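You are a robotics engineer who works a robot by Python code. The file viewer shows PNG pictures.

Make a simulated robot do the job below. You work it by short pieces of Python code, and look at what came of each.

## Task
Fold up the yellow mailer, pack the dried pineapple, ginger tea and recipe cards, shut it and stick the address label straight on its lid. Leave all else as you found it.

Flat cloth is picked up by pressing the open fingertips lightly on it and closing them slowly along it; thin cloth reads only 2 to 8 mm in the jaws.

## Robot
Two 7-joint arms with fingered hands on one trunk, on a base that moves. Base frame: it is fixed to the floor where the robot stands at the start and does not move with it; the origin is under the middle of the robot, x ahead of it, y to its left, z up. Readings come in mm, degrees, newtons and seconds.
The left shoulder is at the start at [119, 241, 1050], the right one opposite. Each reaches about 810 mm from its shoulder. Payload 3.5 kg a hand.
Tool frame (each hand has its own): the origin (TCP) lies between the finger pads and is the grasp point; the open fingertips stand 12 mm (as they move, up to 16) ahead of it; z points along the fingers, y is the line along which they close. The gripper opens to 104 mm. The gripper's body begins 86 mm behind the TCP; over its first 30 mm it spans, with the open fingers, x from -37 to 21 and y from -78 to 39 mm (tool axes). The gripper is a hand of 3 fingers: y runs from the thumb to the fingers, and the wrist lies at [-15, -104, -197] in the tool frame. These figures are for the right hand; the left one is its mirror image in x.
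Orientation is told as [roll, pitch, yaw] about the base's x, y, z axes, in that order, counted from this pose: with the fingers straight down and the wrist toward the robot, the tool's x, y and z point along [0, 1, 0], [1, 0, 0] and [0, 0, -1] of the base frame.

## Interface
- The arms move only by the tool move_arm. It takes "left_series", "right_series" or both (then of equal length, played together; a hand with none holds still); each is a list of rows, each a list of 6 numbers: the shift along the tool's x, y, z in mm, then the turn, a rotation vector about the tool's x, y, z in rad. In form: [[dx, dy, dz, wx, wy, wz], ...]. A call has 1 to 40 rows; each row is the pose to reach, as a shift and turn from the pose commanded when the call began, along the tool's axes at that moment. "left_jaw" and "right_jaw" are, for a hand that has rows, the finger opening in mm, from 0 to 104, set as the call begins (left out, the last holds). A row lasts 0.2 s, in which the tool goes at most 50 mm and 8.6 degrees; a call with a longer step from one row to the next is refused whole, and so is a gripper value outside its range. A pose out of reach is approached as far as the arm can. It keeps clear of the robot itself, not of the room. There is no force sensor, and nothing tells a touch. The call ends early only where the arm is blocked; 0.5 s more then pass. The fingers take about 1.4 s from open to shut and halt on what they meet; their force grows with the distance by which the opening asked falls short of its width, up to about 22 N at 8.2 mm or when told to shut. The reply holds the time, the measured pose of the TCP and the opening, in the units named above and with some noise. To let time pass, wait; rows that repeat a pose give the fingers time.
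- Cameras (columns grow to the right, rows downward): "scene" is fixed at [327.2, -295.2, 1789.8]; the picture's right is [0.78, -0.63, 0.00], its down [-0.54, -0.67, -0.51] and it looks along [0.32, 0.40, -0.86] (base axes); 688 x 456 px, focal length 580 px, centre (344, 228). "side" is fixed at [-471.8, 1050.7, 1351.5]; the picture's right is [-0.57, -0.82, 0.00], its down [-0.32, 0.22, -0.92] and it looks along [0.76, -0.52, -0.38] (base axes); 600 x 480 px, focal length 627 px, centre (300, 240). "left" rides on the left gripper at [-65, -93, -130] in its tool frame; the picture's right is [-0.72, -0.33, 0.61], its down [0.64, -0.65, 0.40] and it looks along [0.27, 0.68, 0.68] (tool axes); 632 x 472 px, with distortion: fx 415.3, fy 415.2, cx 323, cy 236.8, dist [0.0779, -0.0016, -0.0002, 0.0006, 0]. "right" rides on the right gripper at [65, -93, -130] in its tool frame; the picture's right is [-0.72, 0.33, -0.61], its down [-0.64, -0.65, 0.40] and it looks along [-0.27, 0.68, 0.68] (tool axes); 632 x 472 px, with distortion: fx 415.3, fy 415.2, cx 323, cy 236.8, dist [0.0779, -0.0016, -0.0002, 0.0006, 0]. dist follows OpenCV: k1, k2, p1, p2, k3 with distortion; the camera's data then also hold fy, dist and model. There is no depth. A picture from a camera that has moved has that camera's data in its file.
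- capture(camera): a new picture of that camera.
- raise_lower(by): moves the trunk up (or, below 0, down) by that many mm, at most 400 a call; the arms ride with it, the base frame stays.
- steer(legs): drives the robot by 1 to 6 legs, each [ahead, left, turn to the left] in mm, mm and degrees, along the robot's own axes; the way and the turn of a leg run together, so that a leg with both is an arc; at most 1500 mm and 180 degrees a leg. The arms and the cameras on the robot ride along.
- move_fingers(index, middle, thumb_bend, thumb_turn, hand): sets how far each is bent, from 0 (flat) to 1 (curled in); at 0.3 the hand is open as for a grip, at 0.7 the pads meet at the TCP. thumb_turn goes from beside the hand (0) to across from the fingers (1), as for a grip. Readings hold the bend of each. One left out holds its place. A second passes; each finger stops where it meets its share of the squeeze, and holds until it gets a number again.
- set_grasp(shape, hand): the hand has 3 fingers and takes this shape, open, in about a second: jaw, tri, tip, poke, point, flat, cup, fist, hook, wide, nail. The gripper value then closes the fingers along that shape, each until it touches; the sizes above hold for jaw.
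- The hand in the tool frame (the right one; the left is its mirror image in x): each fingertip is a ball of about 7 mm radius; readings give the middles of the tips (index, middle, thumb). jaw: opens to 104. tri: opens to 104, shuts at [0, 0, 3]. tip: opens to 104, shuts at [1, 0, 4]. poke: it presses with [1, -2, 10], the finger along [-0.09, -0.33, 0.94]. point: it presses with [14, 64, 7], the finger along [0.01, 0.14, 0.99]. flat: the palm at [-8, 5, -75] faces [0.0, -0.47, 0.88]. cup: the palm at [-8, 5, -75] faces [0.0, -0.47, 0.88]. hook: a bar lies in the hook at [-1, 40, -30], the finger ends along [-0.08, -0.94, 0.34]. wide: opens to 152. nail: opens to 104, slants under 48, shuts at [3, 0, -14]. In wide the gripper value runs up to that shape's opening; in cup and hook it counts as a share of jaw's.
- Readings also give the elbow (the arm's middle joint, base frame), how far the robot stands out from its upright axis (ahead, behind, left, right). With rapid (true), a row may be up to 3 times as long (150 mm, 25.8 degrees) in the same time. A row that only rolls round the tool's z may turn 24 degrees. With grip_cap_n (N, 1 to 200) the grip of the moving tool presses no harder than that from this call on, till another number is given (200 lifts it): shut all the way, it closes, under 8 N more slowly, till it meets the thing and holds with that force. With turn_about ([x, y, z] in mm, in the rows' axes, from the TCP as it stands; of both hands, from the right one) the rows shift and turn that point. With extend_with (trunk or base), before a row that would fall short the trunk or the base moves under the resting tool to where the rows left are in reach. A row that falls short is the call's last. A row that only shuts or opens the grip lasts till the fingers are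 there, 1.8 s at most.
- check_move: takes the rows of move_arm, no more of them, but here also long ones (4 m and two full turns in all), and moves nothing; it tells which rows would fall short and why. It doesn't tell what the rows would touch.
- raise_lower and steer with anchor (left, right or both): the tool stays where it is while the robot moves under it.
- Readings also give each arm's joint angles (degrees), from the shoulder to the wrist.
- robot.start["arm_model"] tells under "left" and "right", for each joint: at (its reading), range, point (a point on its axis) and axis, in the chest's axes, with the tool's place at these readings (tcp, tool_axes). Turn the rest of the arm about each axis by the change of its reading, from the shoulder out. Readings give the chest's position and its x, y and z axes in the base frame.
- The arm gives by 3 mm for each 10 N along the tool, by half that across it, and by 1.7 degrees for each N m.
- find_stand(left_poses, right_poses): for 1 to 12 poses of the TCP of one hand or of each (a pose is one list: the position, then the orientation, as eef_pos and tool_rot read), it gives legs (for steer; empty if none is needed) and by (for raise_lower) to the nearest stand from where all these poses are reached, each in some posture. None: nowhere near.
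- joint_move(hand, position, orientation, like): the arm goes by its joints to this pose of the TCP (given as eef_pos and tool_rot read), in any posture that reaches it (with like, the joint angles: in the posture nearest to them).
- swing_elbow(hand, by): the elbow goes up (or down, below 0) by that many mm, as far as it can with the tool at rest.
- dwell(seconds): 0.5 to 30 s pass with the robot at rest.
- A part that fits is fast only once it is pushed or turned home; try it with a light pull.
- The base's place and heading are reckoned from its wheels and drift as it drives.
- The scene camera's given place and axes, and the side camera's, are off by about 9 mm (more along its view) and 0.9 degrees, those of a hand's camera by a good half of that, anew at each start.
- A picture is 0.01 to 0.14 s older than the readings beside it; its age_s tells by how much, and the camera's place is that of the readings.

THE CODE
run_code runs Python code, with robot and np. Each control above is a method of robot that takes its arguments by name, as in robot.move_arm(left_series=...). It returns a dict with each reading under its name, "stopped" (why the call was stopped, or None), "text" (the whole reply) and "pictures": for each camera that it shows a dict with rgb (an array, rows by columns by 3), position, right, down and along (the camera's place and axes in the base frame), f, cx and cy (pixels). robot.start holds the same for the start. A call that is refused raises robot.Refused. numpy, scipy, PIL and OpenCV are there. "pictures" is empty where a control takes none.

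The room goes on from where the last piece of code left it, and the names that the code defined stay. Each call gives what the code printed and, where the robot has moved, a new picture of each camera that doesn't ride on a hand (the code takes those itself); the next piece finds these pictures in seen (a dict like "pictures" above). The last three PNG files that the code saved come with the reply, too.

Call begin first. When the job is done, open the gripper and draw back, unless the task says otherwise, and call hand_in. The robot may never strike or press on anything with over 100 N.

Request:
begin()

```text
The code runs in /workdir/runs/start0.
clock: 0.0
left_eef_pos: [328.8, 438.5, 995.0]
left_tool_rot: [0.0, -0.1, 0.0]
left_grip_width: 103.7
left_shape: jaw
left_bend: [0.3, 0.3, 0.3, 0.97]
left_fingertips: [[-6.0, 57.8, 2.8], [11.2, 57.3, 3.8], [0.0, -58.6, 1.7]]
left_joint angles: [0.6, 65.7, 75.0, 134.7, 93.4, -114.2, 23.2]
left_elbow: [101.0, 526.3, 952.0]
right_eef_pos: [462.9, -329.2, 977.1]
right_tool_rot: [0.0, 0.0, 0.0]
right_grip_width: 103.8
right_shape: jaw
right_bend: [0.3, 0.3, 0.3, 0.97]
right_fingertips: [[6.0, 57.9, 3.2], [-11.0, 58.5, 3.7], [-0.6, -58.6, 1.9]]
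right_joint angles: [87.5, 79.2, -40.2, 132.1, -100.1, 92.0, -131.5]
right_elbow: [196.9, -532.4, 1046.7]
trunk travel left (down, up): [-150.0, 604.0]
robot x, y, heading: [-2.8, -0.9, -0.1]
stands out: [539.0, 240.0, 591.0, 604.0]
chest position: [100.3, 0.5, 1056.9]
chest axes: [[0.9606, 0.0, -0.2779], [0.0, 1.0, 0.0], [0.2779, 0.0, 0.9606]]
at 0 s; pictures: scene, side
```

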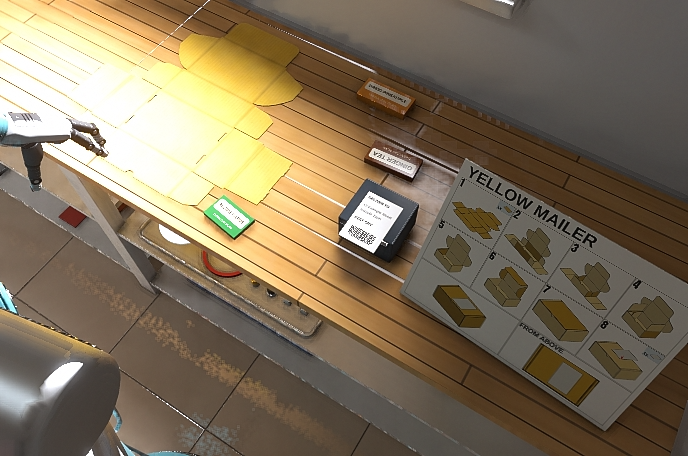

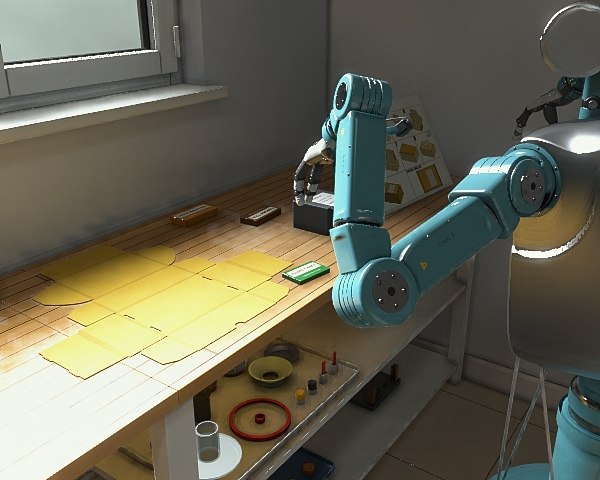

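```python
from PIL import Image
import cv2, os
print(os.getcwd())
print({k:(v if k not in('pictures',) else None) for k,v in robot.start.items()})
P=robot.start['pictures']
for k in P:
    print(k,{a:b for a,b in P[k].items() if a!='rgb'})
im=Image.fromarray(P['scene']['rgb'])
im.crop((390,140,688,440)).resize((1192,1200),Image.LANCZOS).save('a.png')
im.crop((50,0,350,250)).resize((1200,1000),Image.LANCZOS).save('b.png')
Image.fromarray(P['side']['rgb']).crop((20,180,340,400)).resize((1280,880),Image.LANCZOS).save('c.png')
```

```text
/workdir/runs/start0
{'stopped': None, 'text': 'clock: 0.0\nleft_eef_pos: [328.8, 438.5, 995.0]\nleft_tool_rot: [0.0, -0.1, 0.0]\nleft_grip_width: 103.7\nleft_shape: jaw\nleft_bend: [0.3, 0.3, 0.3, 0.97]\nleft_fingertips: [[-6.0, 57.8, 2.8], [11.2, 57.3, 3.8], [0.0, -58.6, 1.7]]\nleft_joint angles: [0.6, 65.7, 75.0, 134.7, 93.4, -114.2, 23.2]\nleft_elbow: [101.0, 526.3, 952.0]\nright_eef_pos: [462.9, -329.2, 977.1]\nright_tool_rot: [0.0, 0.0, 0.0]\nright_grip_width: 103.8\nright_shape: jaw\nright_bend: [0.3, 0.3, 0.3, 0.97]\nright_fingertips: [[6.0, 57.9, 3.2], [-11.0, 58.5, 3.7], [-0.6, -58.6, 1.9]]\nright_joint angles: [87.5, 79.2, -40.2, 132.1, -100.1, 92.0, -131.5]\nright_elbow: [196.9, -532.4, 1046.7]\ntrunk travel left (down, up): [-150.0, 604.0]\nrobot x, y, heading: [-2.8, -0.9, -0.1]\nstands out: [539.0, 240.0, 591.0, 604.0]\nchest position: [100.3, 0.5, 1056.9]\nchest axes: [[0.9606, 0.0, -0.2779], [0.0, 1.0, 0.0], [0.2779, 0.0, 0.9606]]', 'clock': 0.0, 'left_eef_pos': [328.8, 438.5, 995.0], 'left_tool_rot': [0.0, -0.1, 0.0], 'left_grip_width': 103.7, 'left_shape': 'jaw', 'left_bend': [0.3, 0.3, 0.3, 0.97], 'left_fingertips': [[-6.0, 57.8, 2.8], [11.2, 57.3, 3.8], [0.0, -58.6, 1.7]], 'left_joint angles': [0.6, 65.7, 75.0, 134.7,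 93.4, -114.2, 23.2], 'left_elbow': [101.0, 526.3, 952.0], 'right_eef_pos': [462.9, -329.2, 977.1], 'right_tool_rot': [0.0, 0.0, 0.0], 'right_grip_width': 103.8, 'right_shape': 'jaw', 'right_bend': [0.3, 0.3, 0.3, 0.97], 'right_fingertips': [[6.0, 57.9, 3.2], [-11.0, 58.5, 3.7], [-0.6, -58.6, 1.9]], 'right_joint angles': [87.5, 79.2, -40.2, 132.1, -100.1, 92.0, -131.5], 'right_elbow': [196.9, -532.4, 1046.7], 'trunk travel left (down, up)': [-150.0, 604.0], 'robot x, y, heading': [-2.8, -0.9, -0.1], 'stands out': [539.0, 240.0, 591.0, 604.0], 'chest position': [100.3, 0.5, 1056.9], 'chest axes': [[0.9606, 0.0, -0.2779], [0.0, 1.0, 0.0], [0.2779, 0.0, 0.9606]], 'pictures': None, 'arm_model': {'left': {'at': [0.6, 65.69, 74.98, 134.72, 93.42, -114.23, 23.16], 'range': [[-66.0, 170.0], [-23.0, 147.0], [-147.0, 147.0], [2.0, 144.0], [-164.0, 164.0], [-115.0, 115.0], [-172.0, 172.0]], 'point': [[20.0, 173.5, 0.0], [20.0, 240.5, 0.0], [20.4, 323.0, -37.2], [28.5, 526.8, -98.8], [49.2, 521.5, -7.6], [82.2, 453.6, 165.9], [126.2, 453.6, 133.0]], 'axis': [[0.0, -1.0, 0.0], [0.9999, 0.0, 0.0105], [-0.0043, -0.9113, 0.4116], [0.9683, -0.1067, -0.226], [-0.1745, 0.3587, -0.917], [-0.2363, -0.9193, -0.3147], [-0.8001, 0.0003, 0.5999]], 'slides': [False, False, False, False, False, False, False], 'tcp': [237.4, 438.4, 5.5], 'tool_axes': [[0.0003, 1.0, -0.0001], [0.9606, -0.0003, 0.278], [0.278, -0.0002, -0.9606]]}, 'right': {'at': [87.49, 79.23, -40.19, 132.14, -100.15, 92.01, -131.45], 'range': [[-66.0, 170.0], [-23.0, 147.0], [-147.0, 147.0], [2.0, 144.0], [-164.0, 164.0], [-115.0, 115.0], [-172.0, 172.0]], 'point': [[20.0, -173.5, 0.0], [20.0, -240.5, 0.0], [36.9, -329.4, -0.7], [95.5, -533.3, 18.7], [145.2, -485.3, 81.7], [215.1, -343.5, 186.0], [259.1, -343.5, 153.0]], 'axis': [[0.0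, -1.0, 0.0], [-0.0438, 0.0, -0.999], [0.1868, -0.9824, -0.0082], [-0.7215, -0.1428, 0.6775], [0.3691, 0.7485, 0.5509], [-0.4495, 0.6626, -0.5991], [0.8, 0.0002, -0.6]], 'slides': [False, False, False, False, False, False, False], 'tcp': [370.2, -328.4, 25.6], 'tool_axes': [[0.0003, 1.0, 0.0007], [0.9606, -0.0005, 0.2778], [0.2778, 0.0006, -0.9606]]}}}
scene {'position': array([ 327.2, -295.2, 1789.8]), 'right': array([ 0.7792, -0.6268,  0.    ]), 'down': array([-0.5394, -0.6705, -0.5095]), 'along': array([ 0.3194,  0.397 , -0.8605]), 'f': 580.0, 'cx': 344.0, 'cy': 228.0, 'age_s': 0.08}
right {'position': array([ 370. , -263.5, 1106.6]), 'right': array([ 0.3261, -0.7198,  0.6129]), 'down': array([-0.6523, -0.6405, -0.4052]), 'along': array([ 0.6842, -0.2677, -0.6784]), 'f': 415.3, 'cx': 323.0, 'cy': 236.8, 'fy': 415.2, 'dist': array([ 0.0779, -0.0016, -0.0002,  0.0006,  0.    ]), 'model': 'radial', 'age_s': 0.086}
left {'position': array([ 236.5,  373.1, 1125.7]), 'right': array([-0.326 , -0.7181, -0.6149]), 'down': array([-0.6529,  0.6414, -0.4029]), 'along': array([ 0.6837,  0.2702, -0.6779]), 'f': 415.3, 'cx': 323.0, 'cy': 236.8, 'fy': 415.2, 'dist': array([ 0.0779, -0.0016, -0.0002,  0.0006,  0.    ]), 'model': 'radial', 'age_s': 0.104}
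side {'position': array([-471.8, 1050.7, 1351.5]), 'right': array([-0.5673, -0.8235,  0.    ]), 'down': array([-0.315,  0.217, -0.924]), 'along': array([ 0.7609, -0.5242, -0.3825]), 'f': 627.4, 'cx': 300.0, 'cy': 240.0, 'age_s': 0.096}
at 0 s; pictures: a.png, b.png, c.png
```

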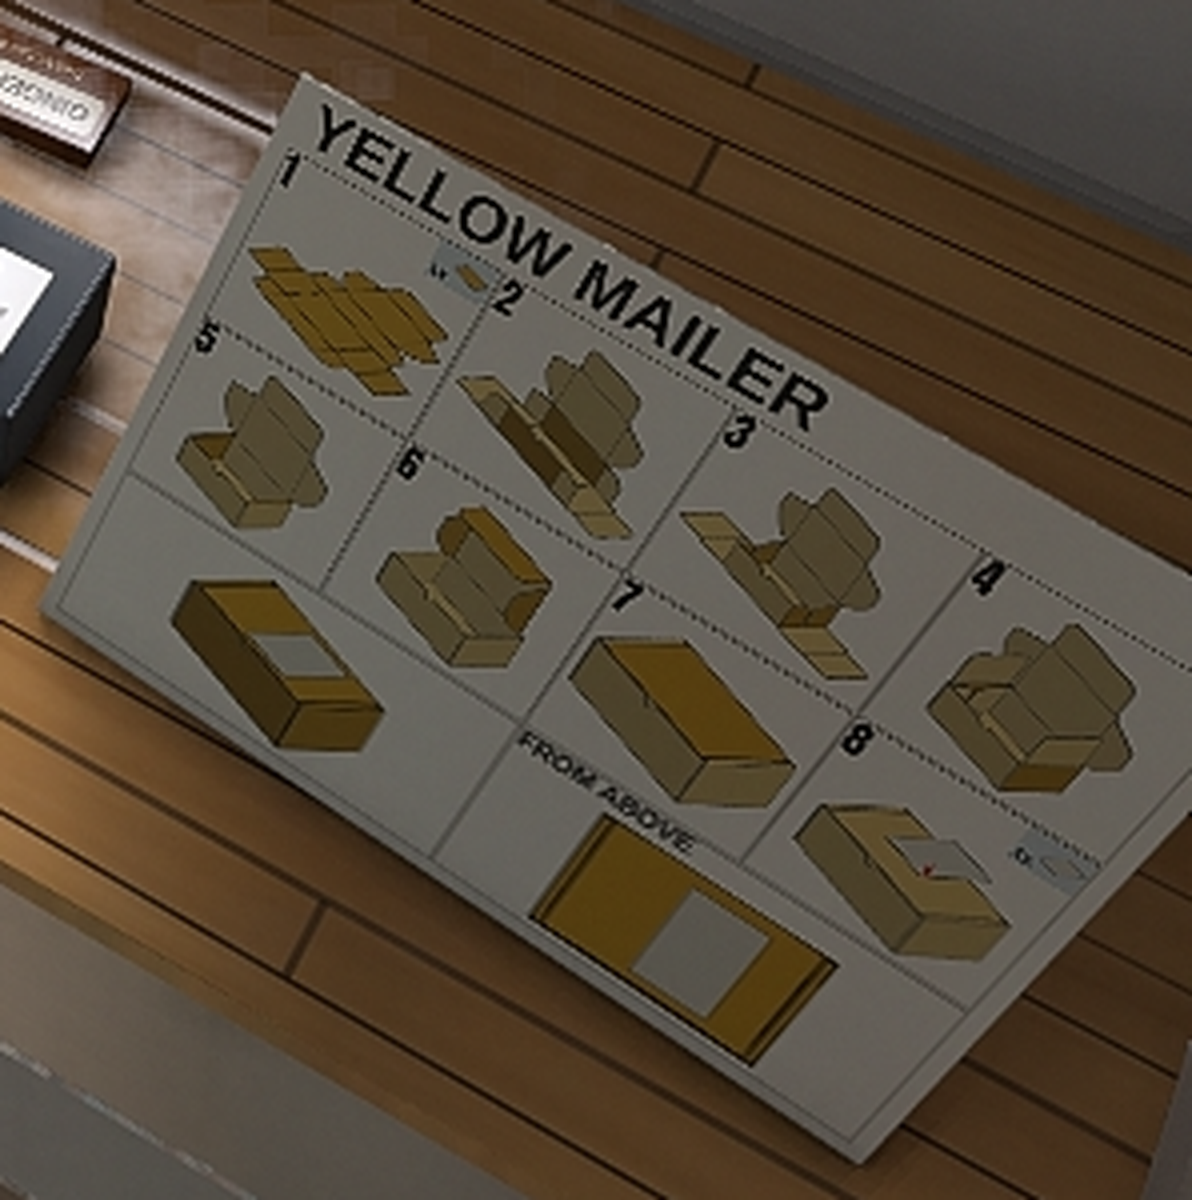

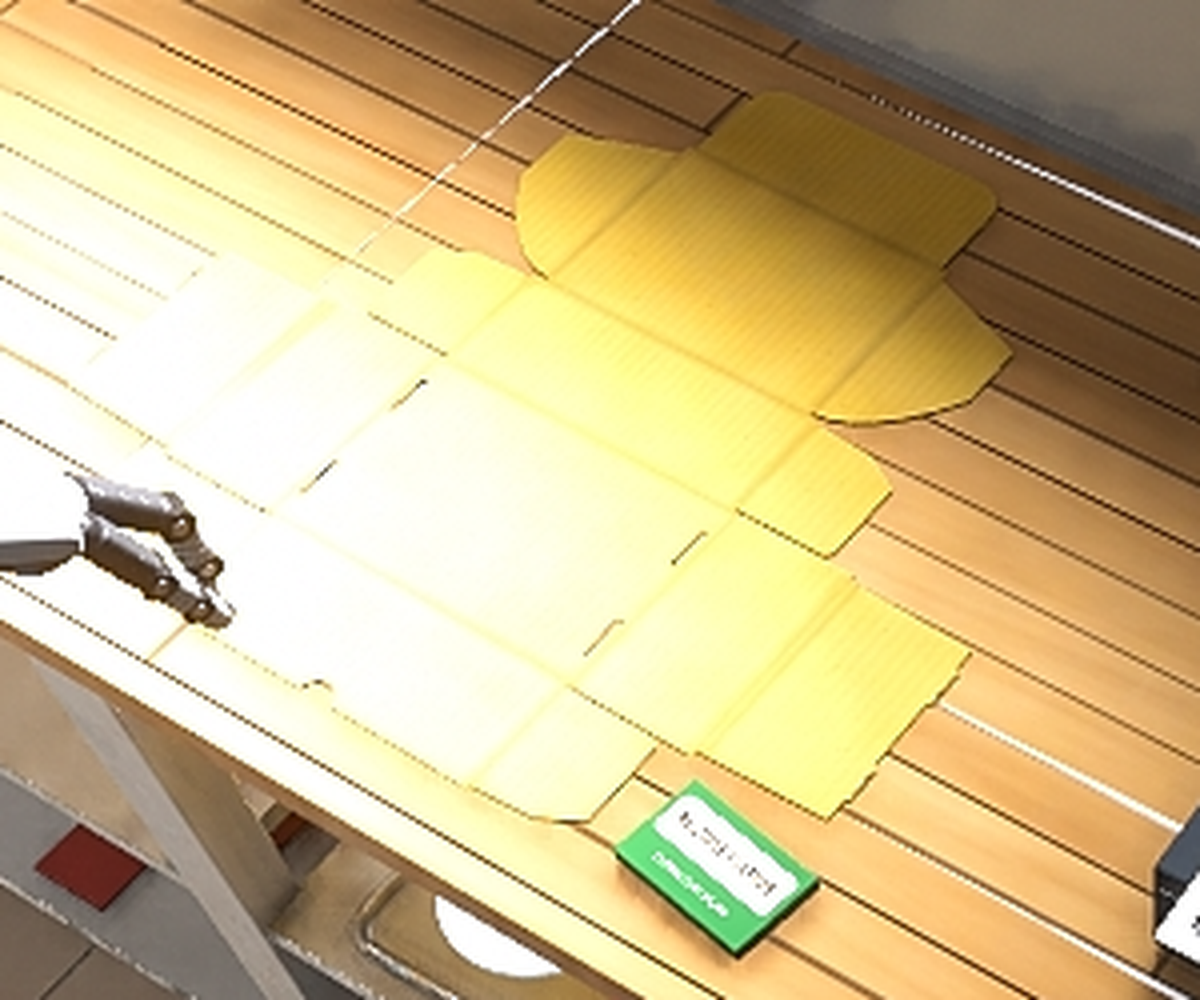

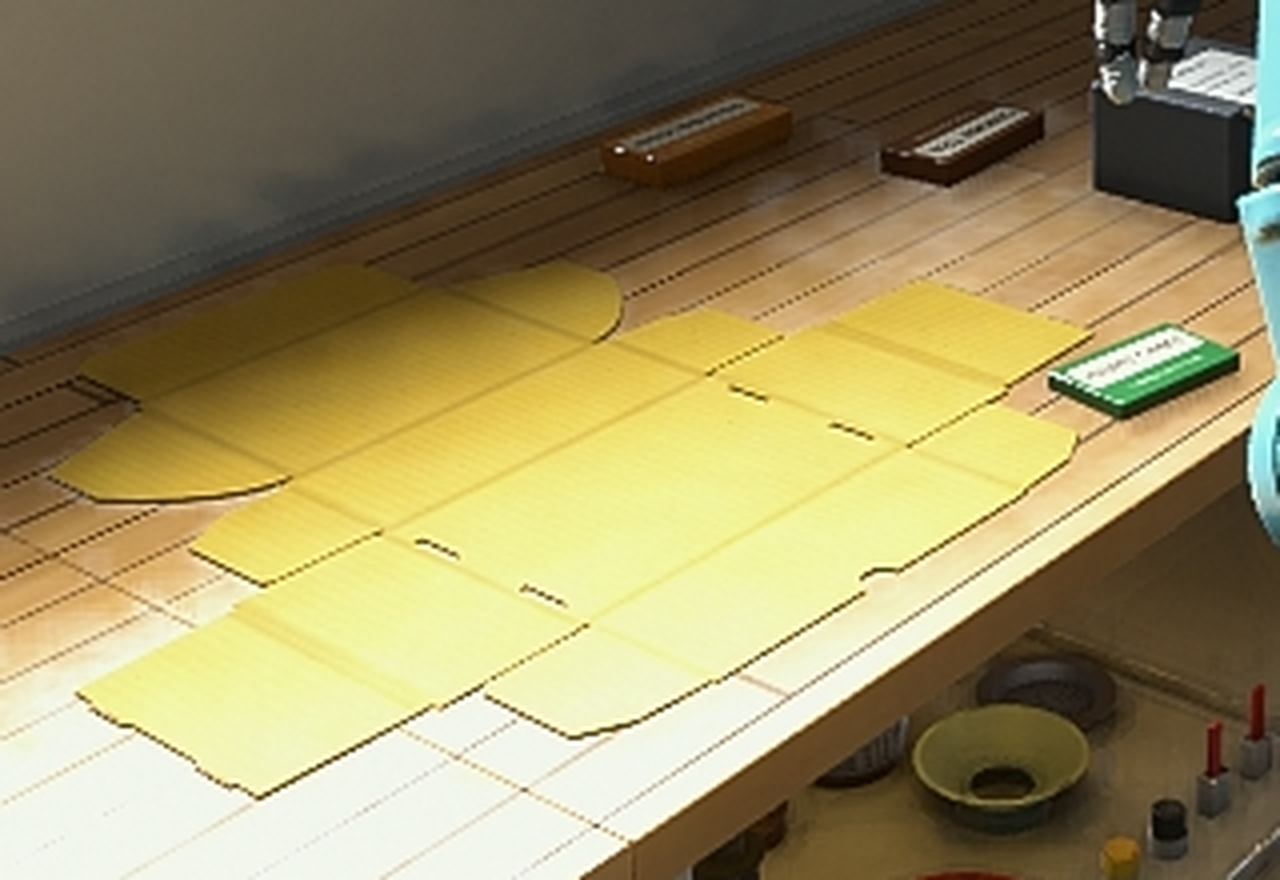

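```python
src='''
import numpy as np, cv2
from PIL import Image, ImageDraw
from scipy.spatial.transform import Rotation as Rot
def ray(c,u,v):
    if 'dist' in c:
        K=np.array([[c['f'],0,c['cx']],[0,c['fy'],c['cy']],[0,0,1]])
        p=cv2.undistortPoints(np.array([[[u,v]]],float),K,np.array(c['dist']))[0,0]
    else:
        p=np.array([(u-c['cx'])/c['f'],(v-c['cy'])/c['f']])
    d=np.array(c['along'])+p[0]*np.array(c['right'])+p[1]*np.array(c['down'])
    return np.array(c['position'],float),d/np.linalg.norm(d)
def onz(c,u,v,z):
    o,d=ray(c,u,v); return o+d*(z-o[2])/d[2]
def proj(c,P):
    P=np.atleast_2d(np.array(P,float))-np.array(c['position'])
    x=P@np.array(c['right']);y=P@np.array(c['down']);z=P@np.array(c['along'])
    x=x/z;y=y/z
    if 'dist' in c:
        k1,k2,p1,p2,k3=c['dist'];r2=x*x+y*y
        s=1+k1*r2+k2*r2*r2
        x,y=x*s+2*p1*x*y+p2*(r2+2*x*x),y*s+p1*(r2+2*y*y)+2*p2*x*y
    return np.stack([c['cx']+c['f']*x,c['cy']+c.get('fy',c['f'])*y],1)
def tri(obs):
    A=np.zeros((3,3));b=np.zeros(3);rs=[]
    for c,u,v in obs:
        o,d=ray(c,u,v);M=np.eye(3)-np.outer(d,d);A+=M;b+=M@o;rs.append((o,M))
    p=np.linalg.solve(A,b)
    return p,[round(float(np.linalg.norm(M@(p-o))),1) for o,M in rs]
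def crop(c,box,s,name):
    im=Image.fromarray(c['rgb']).crop(box)
    im=im.resize((int(im.width*s),int(im.height*s)),Image.LANCZOS);im.save(name);return im
'''
open('lib.py','w').write(src); exec(src)
np.set_printoptions(precision=1,suppress=True)
S=P['scene'];D=P['side']
def sc(x,y): return (S,50+x/4-.5,y/4-.5)
def sd(x,y): return (D,20+x/4-.5,180+y/4-.5)
pairs={'rside far':((970,655),(922,280)),'rside near':((830,820),(1092,335)),'base far r':((738,511),(710,373)),'base near r':((570,686),(908,446)),'base far l':((447,355),(383,532)),'base near l':((270,511),(588,625)),'lid r hinge':((815,414),(598,342)),'lid l hinge':((548,278),(290,479)),'lid r tip':((945,272),(440,285)),'lid l tip':((692,152),(140,406))}
for k,(a,b) in pairs.items(): print(k,*tri([sc(*a),sd(*b)]))
crop(P['left'],(0,0,632,472),1.5,'a.png');crop(P['right'],(0,0,632,472),1.5,'b.png')
```

```text
rside far [720.1 376.  764.3] [2.9, 2.9]
rside near [599.4 335.9 763.3] [2.6, 2.6]
base far r [674.9 537.6 766.5] [5.1, 5.1]
base near r [536.6 492.8 766.4] [4.0, 4.0]
base far l [605.2 745.1 766.8] [6.6, 6.6]
base near l [465.7 700.5 769.2] [6.6, 6.6]
lid r hinge [750.3 570.6 765.8] [6.0, 6.0]
lid l hinge [685.9 764.1 765.8] [6.1, 6.1]
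lid r tip [876.7 615.1 766.9] [6.4, 6.4]
lid l tip [815.  803.2 765.2] [6.2, 6.2]
at 0 s; pictures: a.png, b.png
```

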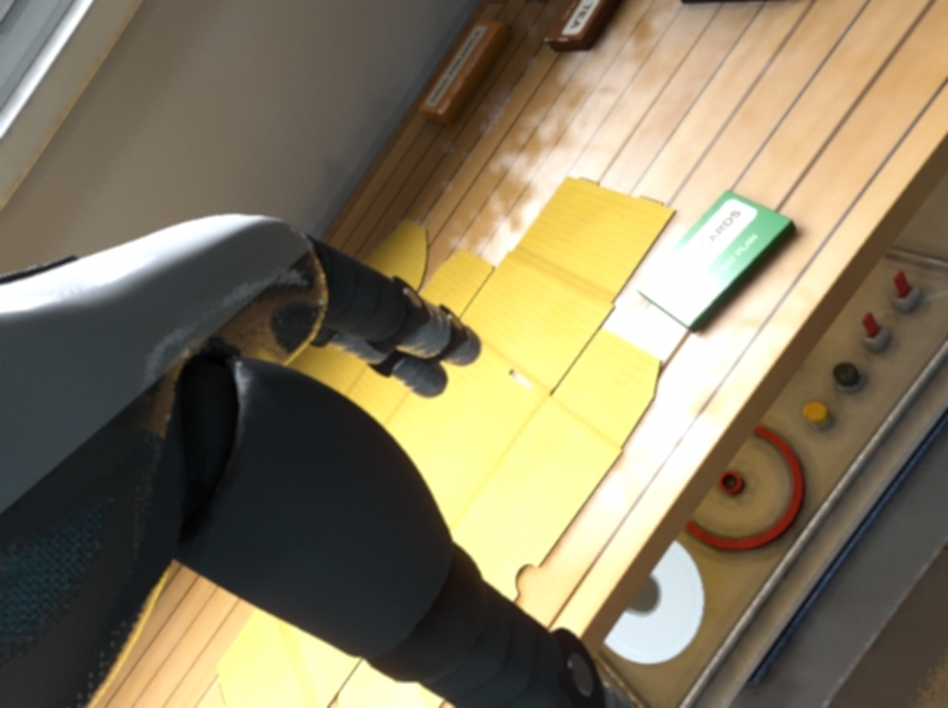

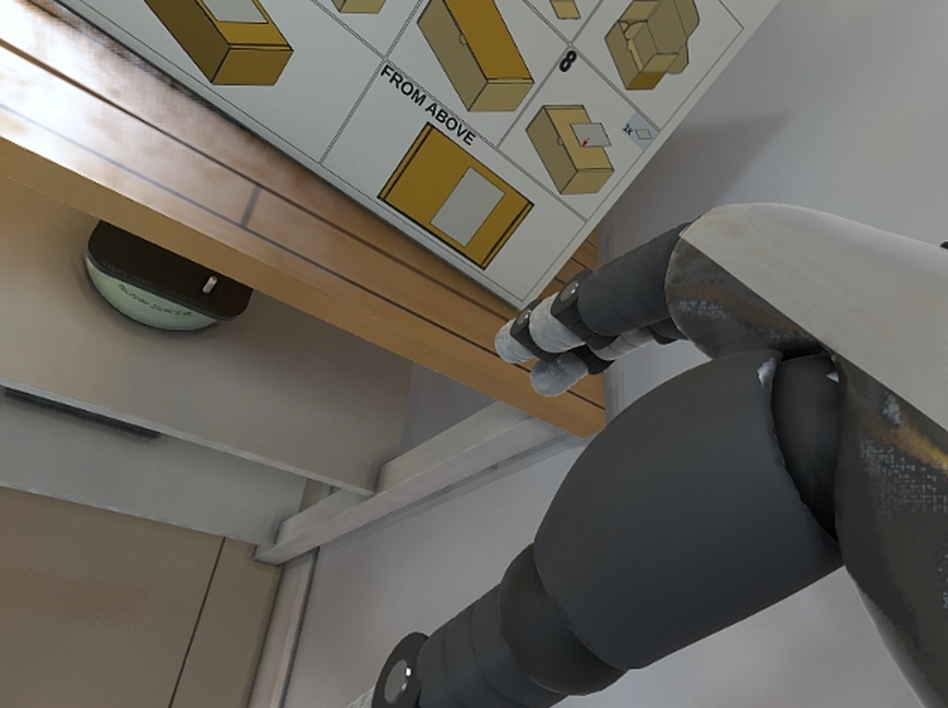

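```python
src2='''
def rect(c,z,x0,x1,y0,y1,s=1.0,name=None,grid=50,T=None):
    # top view: up = +x, left = +y ; T optional (origin xy, yaw deg)
    W=int((y1-y0)*s);H=int((x1-x0)*s)
    uu,vv=np.meshgrid(np.arange(W),np.arange(H))
    X=x1-vv/s;Y=y1-uu/s
    if T is not None:
        a=np.radians(T[2]);X,Y=T[0]+np.cos(a)*X-np.sin(a)*Y,T[1]+np.sin(a)*X+np.cos(a)*Y
    Pw=np.stack([X.ravel(),Y.ravel(),np.full(X.size,z)],1)
    p=proj(c,Pw).astype(np.float32)
    bad=((Pw-np.array(c['position']))@np.array(c['along']))<=1
    p[bad]=-100
    out=cv2.remap(c['rgb'],p[:,0].reshape(H,W),p[:,1].reshape(H,W),cv2.INTER_CUBIC)
    im=Image.fromarray(out);d=ImageDraw.Draw(im,'RGBA')
    if grid:
        for x in range(int(np.ceil(x0/grid))*grid,int(x1)+1,grid):
            d.line([(0,(x1-x)*s),(W,(x1-x)*s)],fill=(0,0,255,60));d.text((2,(x1-x)*s),str(x),fill=(255,0,0,255))
        for y in range(int(np.ceil(y0/grid))*grid,int(y1)+1,grid):
            d.line([((y1-y)*s,0),((y1-y)*s,H)],fill=(0,0,255,60));d.text(((y1-y)*s+2,2),str(y),fill=(255,0,0,255))
    if name: im.save(name)
    return im
'''
open('lib.py','a').write(src2); exec(src2)
rect(S,764,300,1150,-500,1050,0.9,'a.png',100)
rect(D,764,300,1150,-100,1050,1.1,'b.png',100)
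rect(P['left'],764,300,1150,-100,1050,1.1,'c.png',100)
```

```text
at 0 s; pictures: a.png, b.png, c.png
```

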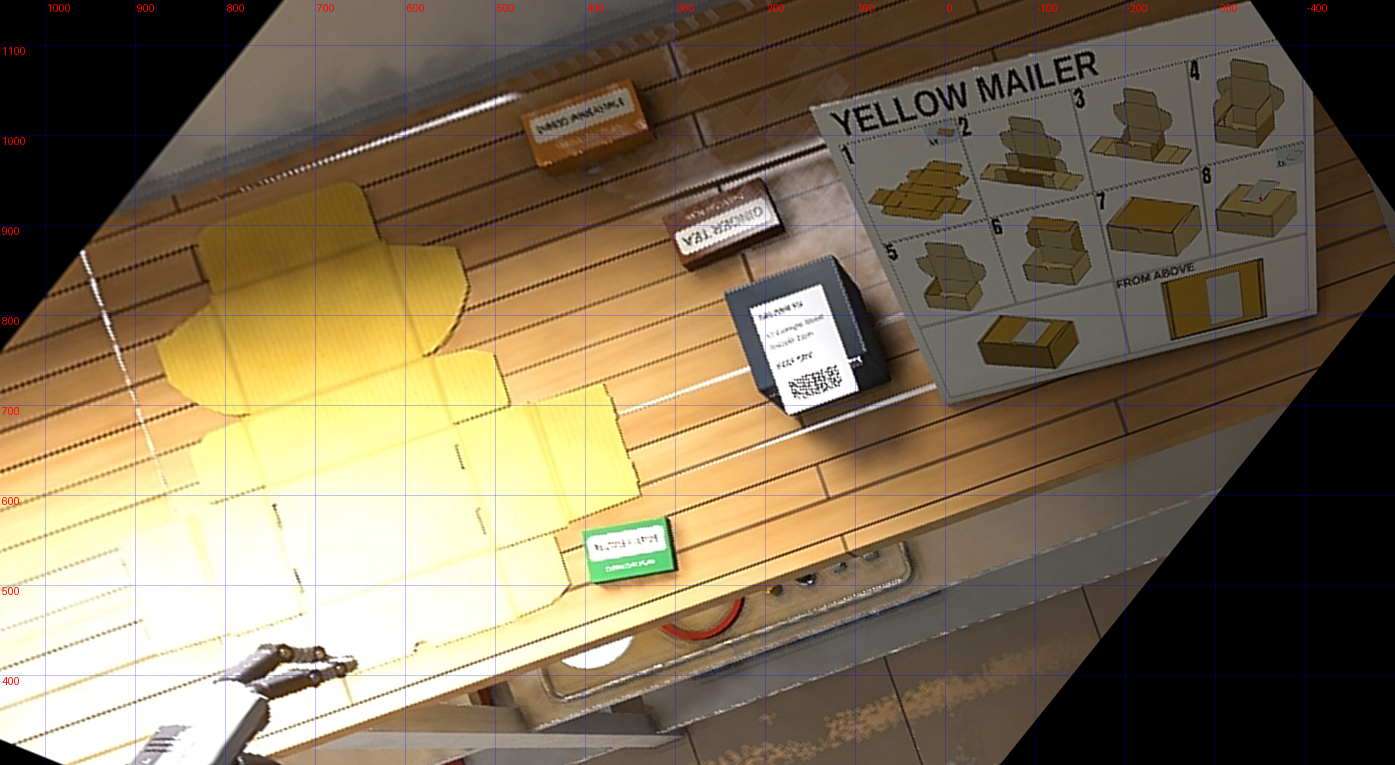

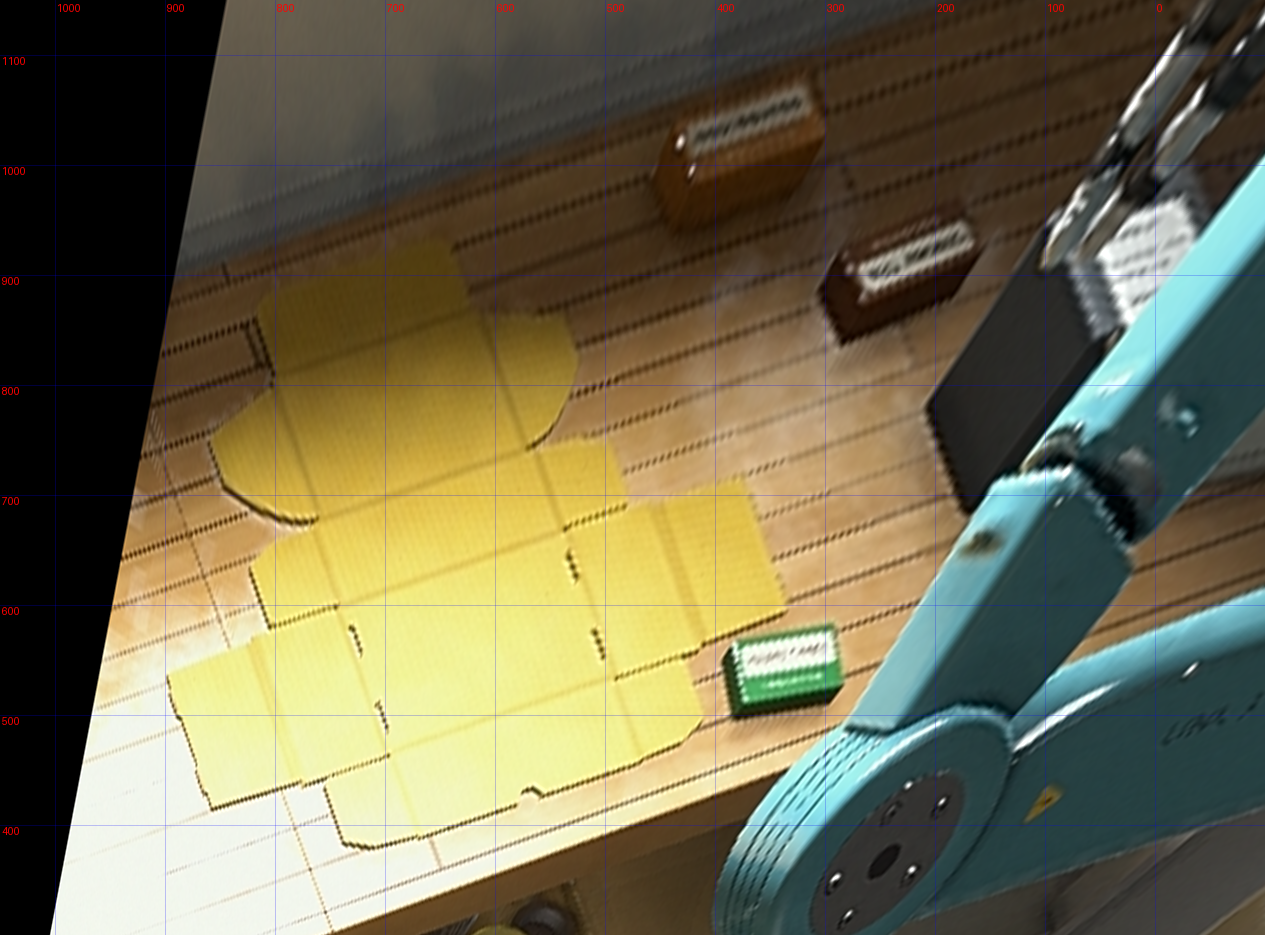

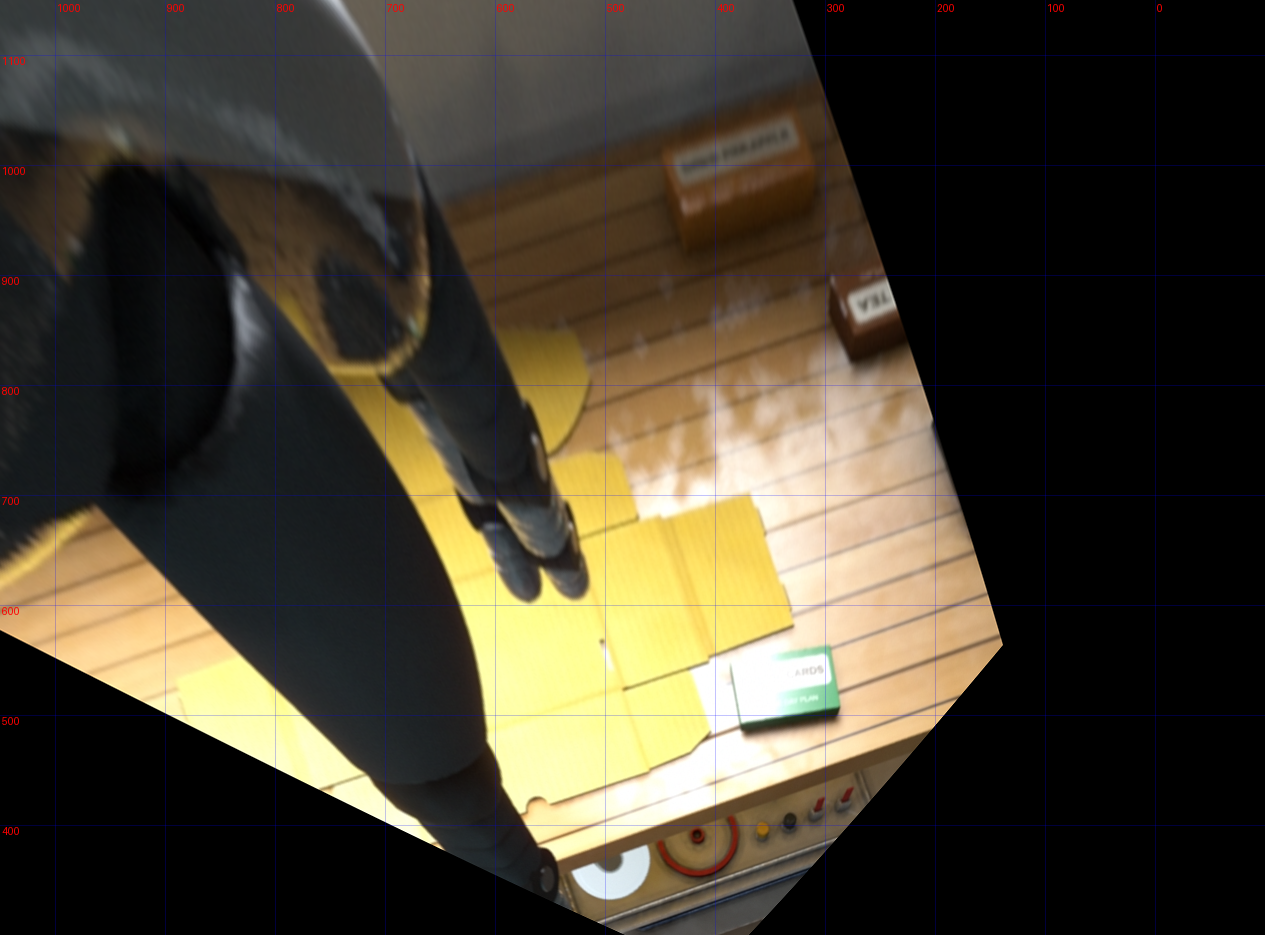

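```python
src3='''
R0=np.array([[0,1,0],[1,0,0],[0,0,-1.]]).T
def rpy2R(r): return Rot.from_euler('xyz',r,degrees=True).as_matrix()@R0
def R2rpy(R): return Rot.from_matrix(R@R0.T).as_euler('xyz',degrees=True)
ST={'last':None,'cmd':{}}
def meas(h,r=None):
    r=r or ST['last']; return np.array(r[h+'_eef_pos'],float),rpy2R(r[h+'_tool_rot'])
def sync(r=None,hands=('left','right')):
    if r is not None: ST['last']=r
    for h in hands: ST['cmd'][h]=meas(h)
def interp(p0,Ra,p1,Rb,n):
    rv=Rot.from_matrix(Ra.T@Rb).as_rotvec()
    return [(p0+(p1-p0)*k/n,Ra@Rot.from_rotvec(rv*k/n).as_matrix()) for k in range(1,n+1)]
def nsteps(p0,Ra,p1,Rb,step,ang):
    return max(1,int(np.ceil(np.linalg.norm(p1-p0)/step-1e-6)),int(np.ceil(np.degrees(Rot.from_matrix(Ra.T@Rb).magnitude())/ang-1e-6)))
def torows(h,poses):
    p0,Ra=ST['cmd'][h]
    return [[float(x) for x in list(Ra.T@(p-p0))+list(Rot.from_matrix(Ra.T@R).as_rotvec())] for p,R in poses]
def play(left=None,right=None,lj=None,rj=None,**kw):
    ser={h:s for h,s in (('left',left),('right',right)) if s}
    n=max(len(s) for s in ser.values())
    for h in ser: ser[h]=list(ser[h])+[ser[h][-1]]*(n-len(ser[h]))
    for i in range(0,n,40):
        a=dict(kw)
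        for h in ser: a[h+'_series']=torows(h,ser[h][i:i+40])
        if i==0:
            if lj is not None: a['left_jaw']=lj
            if rj is not None: a['right_jaw']=rj
        r=robot.move_arm(**a); ST['last']=r
        if r['stopped']:
            print('STOPPED',r['stopped']); sync(r,tuple(ser)); return r
        for h in ser: ST['cmd'][h]=ser[h][i:i+40][-1]
    return r
def path(h,wps,step=35,ang=7):
    p,R=ST['cmd'][h];out=[]
    for w in wps:
        p1=p if w[0] is None else np.array(w[0],float); R1=R if w[1] is None else w[1]
        out+=interp(p,R,p1,R1,nsteps(p,R,p1,R1,w[2] if len(w)>2 else step,ang));p,R=p1,R1
    return out
def go(h,p=None,R=None,step=35,ang=7,jaw=None,**kw):
    s=path(h,[(p,R)],step,ang)
    return play(**{h:s,h[0]+'j':jaw},**kw)
def cap(c):
    r=robot.capture(camera=c); return r['pictures'][c]
def show(c,name,s=1.5):
    return crop(c,(0,0,c['rgb'].shape[1],c['rgb'].shape[0]),s,name)
'''
open('lib.py','a').write(src3); exec(src3)
sync(robot.start)
r=go('right',[560,-230,1010],rpy2R([0,0,10]))
print(r['text'])
c=cap('right');show(c,'a.png',2)
```

```text
clock: 1.6
left_eef_pos: [328.7, 438.3, 995.1]
left_tool_rot: [0.0, -0.1, 0.0]
left_grip_width: 103.7
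left_shape: jaw
left_bend: [0.3, 0.3, 0.3, 0.97]
left_fingertips: [[-6.0, 57.8, 2.8], [11.2, 57.3, 3.8], [0.0, -58.6, 1.7]]
left_joint angles: [0.6, 65.7, 75.0, 134.7, 93.4, -114.2, 23.2]
left_elbow: [101.0, 526.3, 952.0]
right_eef_pos: [559.9, -229.7, 1010.6]
right_tool_rot: [0.2, 0.0, 9.8]
right_grip_width: 103.8
right_shape: jaw
right_bend: [0.3, 0.3, 0.3, 0.97]
right_fingertips: [[6.0, 57.9, 3.2], [-11.0, 58.5, 3.7], [-0.6, -58.6, 1.9]]
right_joint angles: [98.7, 48.2, -48.1, 111.2, -110.3, 100.3, -137.7]
right_elbow: [339.6, -451.8, 1042.2]
right joints allow a turn about the tool's z of: [140.0, -30.0]
trunk travel left (down, up): [-150.0, 604.0]
robot x, y, heading: [-2.8, -0.9, -0.1]
stands out: [638.0, 240.0, 590.0, 528.0]
chest position: [100.3, 0.3, 1056.9]
chest axes: [[0.9606, 0.0, -0.2779], [0.0001, 1.0, 0.0002], [0.2779, -0.0002, 0.9606]]
at 2 s; pictures: scene, side, a.png
```

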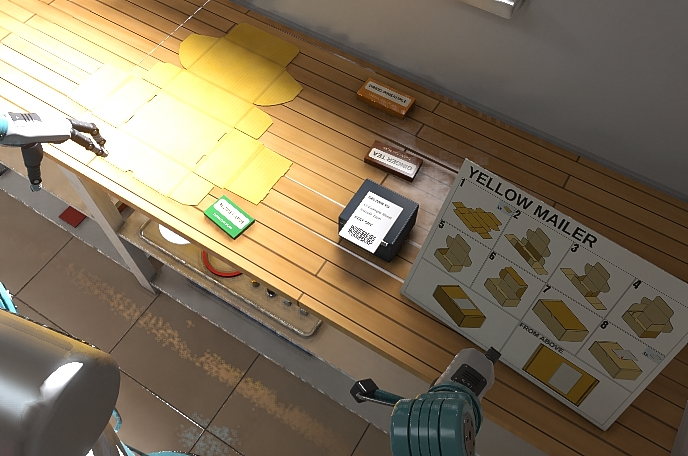

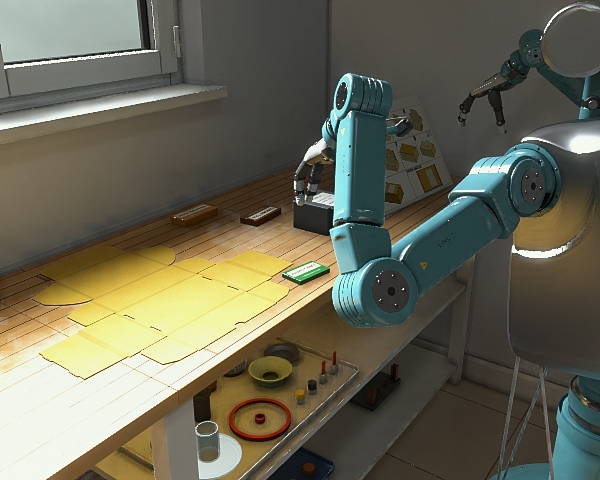

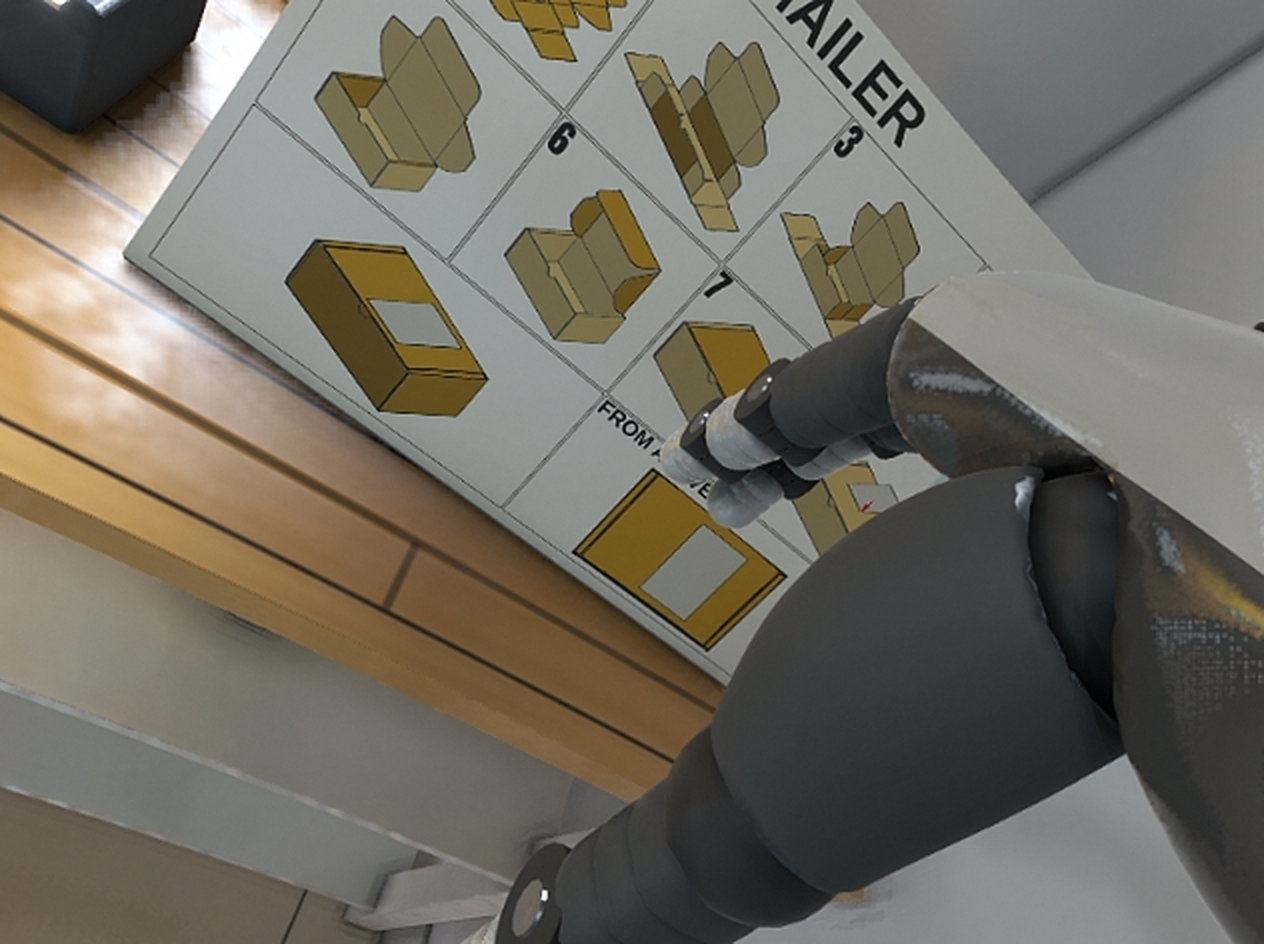

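```python
cs=[c]
def sa(x,y): return (S,390+x/4-.5,140+y/4-.5)
def rc(x,y): return (cs[0],x/2-.5,y/2-.5)
pts=[]
for a,b in [((42,612),(124,257)),((408,440),(565,112)),((621,568),(723,260)),((521,720),(606,394)),((435,858),(505,508)),((131,472),(257,104)),((725,410),(850,120))]:
    p,e=tri([sa(*a),rc(*b)]);print(p,e);pts.append(p)
pts=np.array(pts);m=pts.mean(0);n=np.linalg.svd(pts-m)[2][2];n*=np.sign(n[2]);print(n*100,m)
ex=np.cross([0,0,1],n);ex/=np.linalg.norm(ex);ey=np.cross(n,ex)
def rectplane(c,o,ex,ey,a0,a1,b0,b1,s,name):
    W=int((a1-a0)*s);H=int((b1-b0)*s)
    uu,vv=np.meshgrid(np.arange(W),np.arange(H))
    Pw=o+np.outer(a0+uu.ravel()/s,ex)+np.outer(b1-vv.ravel()/s,ey)
    p=proj(c,Pw).astype(np.float32)
    out=cv2.remap(c['rgb'],p[:,0].reshape(H,W),p[:,1].reshape(H,W),cv2.INTER_CUBIC)
    Image.fromarray(out).save(name)
go('right',[600,-130,1100],rpy2R([0,-10,10]));cs.append(cap('right'))
go('right',[640,-300,1100],rpy2R([0,-10,10]));cs.append(cap('right'))
for i in range(3): rectplane(cs[i],pts[0],ex,ey,-10,450,-10,320,3,'abc'[i]+'.png')
```

```text
[717.4  12.8 717.2] [2.1, 2.1]
[825.3 -83.8 909.7] [1.5, 1.5]
[ 846.4 -184.8  914.7] [3.6, 3.6]
[ 805.5 -196.6  829.5] [4.9, 4.9]
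[ 763.8 -208.9  748.1] [5.0, 5.0]
[760.2   9.5 822.2] [1.0, 1.0]
[ 884.7 -174.9  992.4] [3.7, 3.7]
[-88.3 -15.3  44.3] [ 800.5 -118.1  847.7]
at 5 s; pictures: scene, side, a.png, b.png, c.png
```

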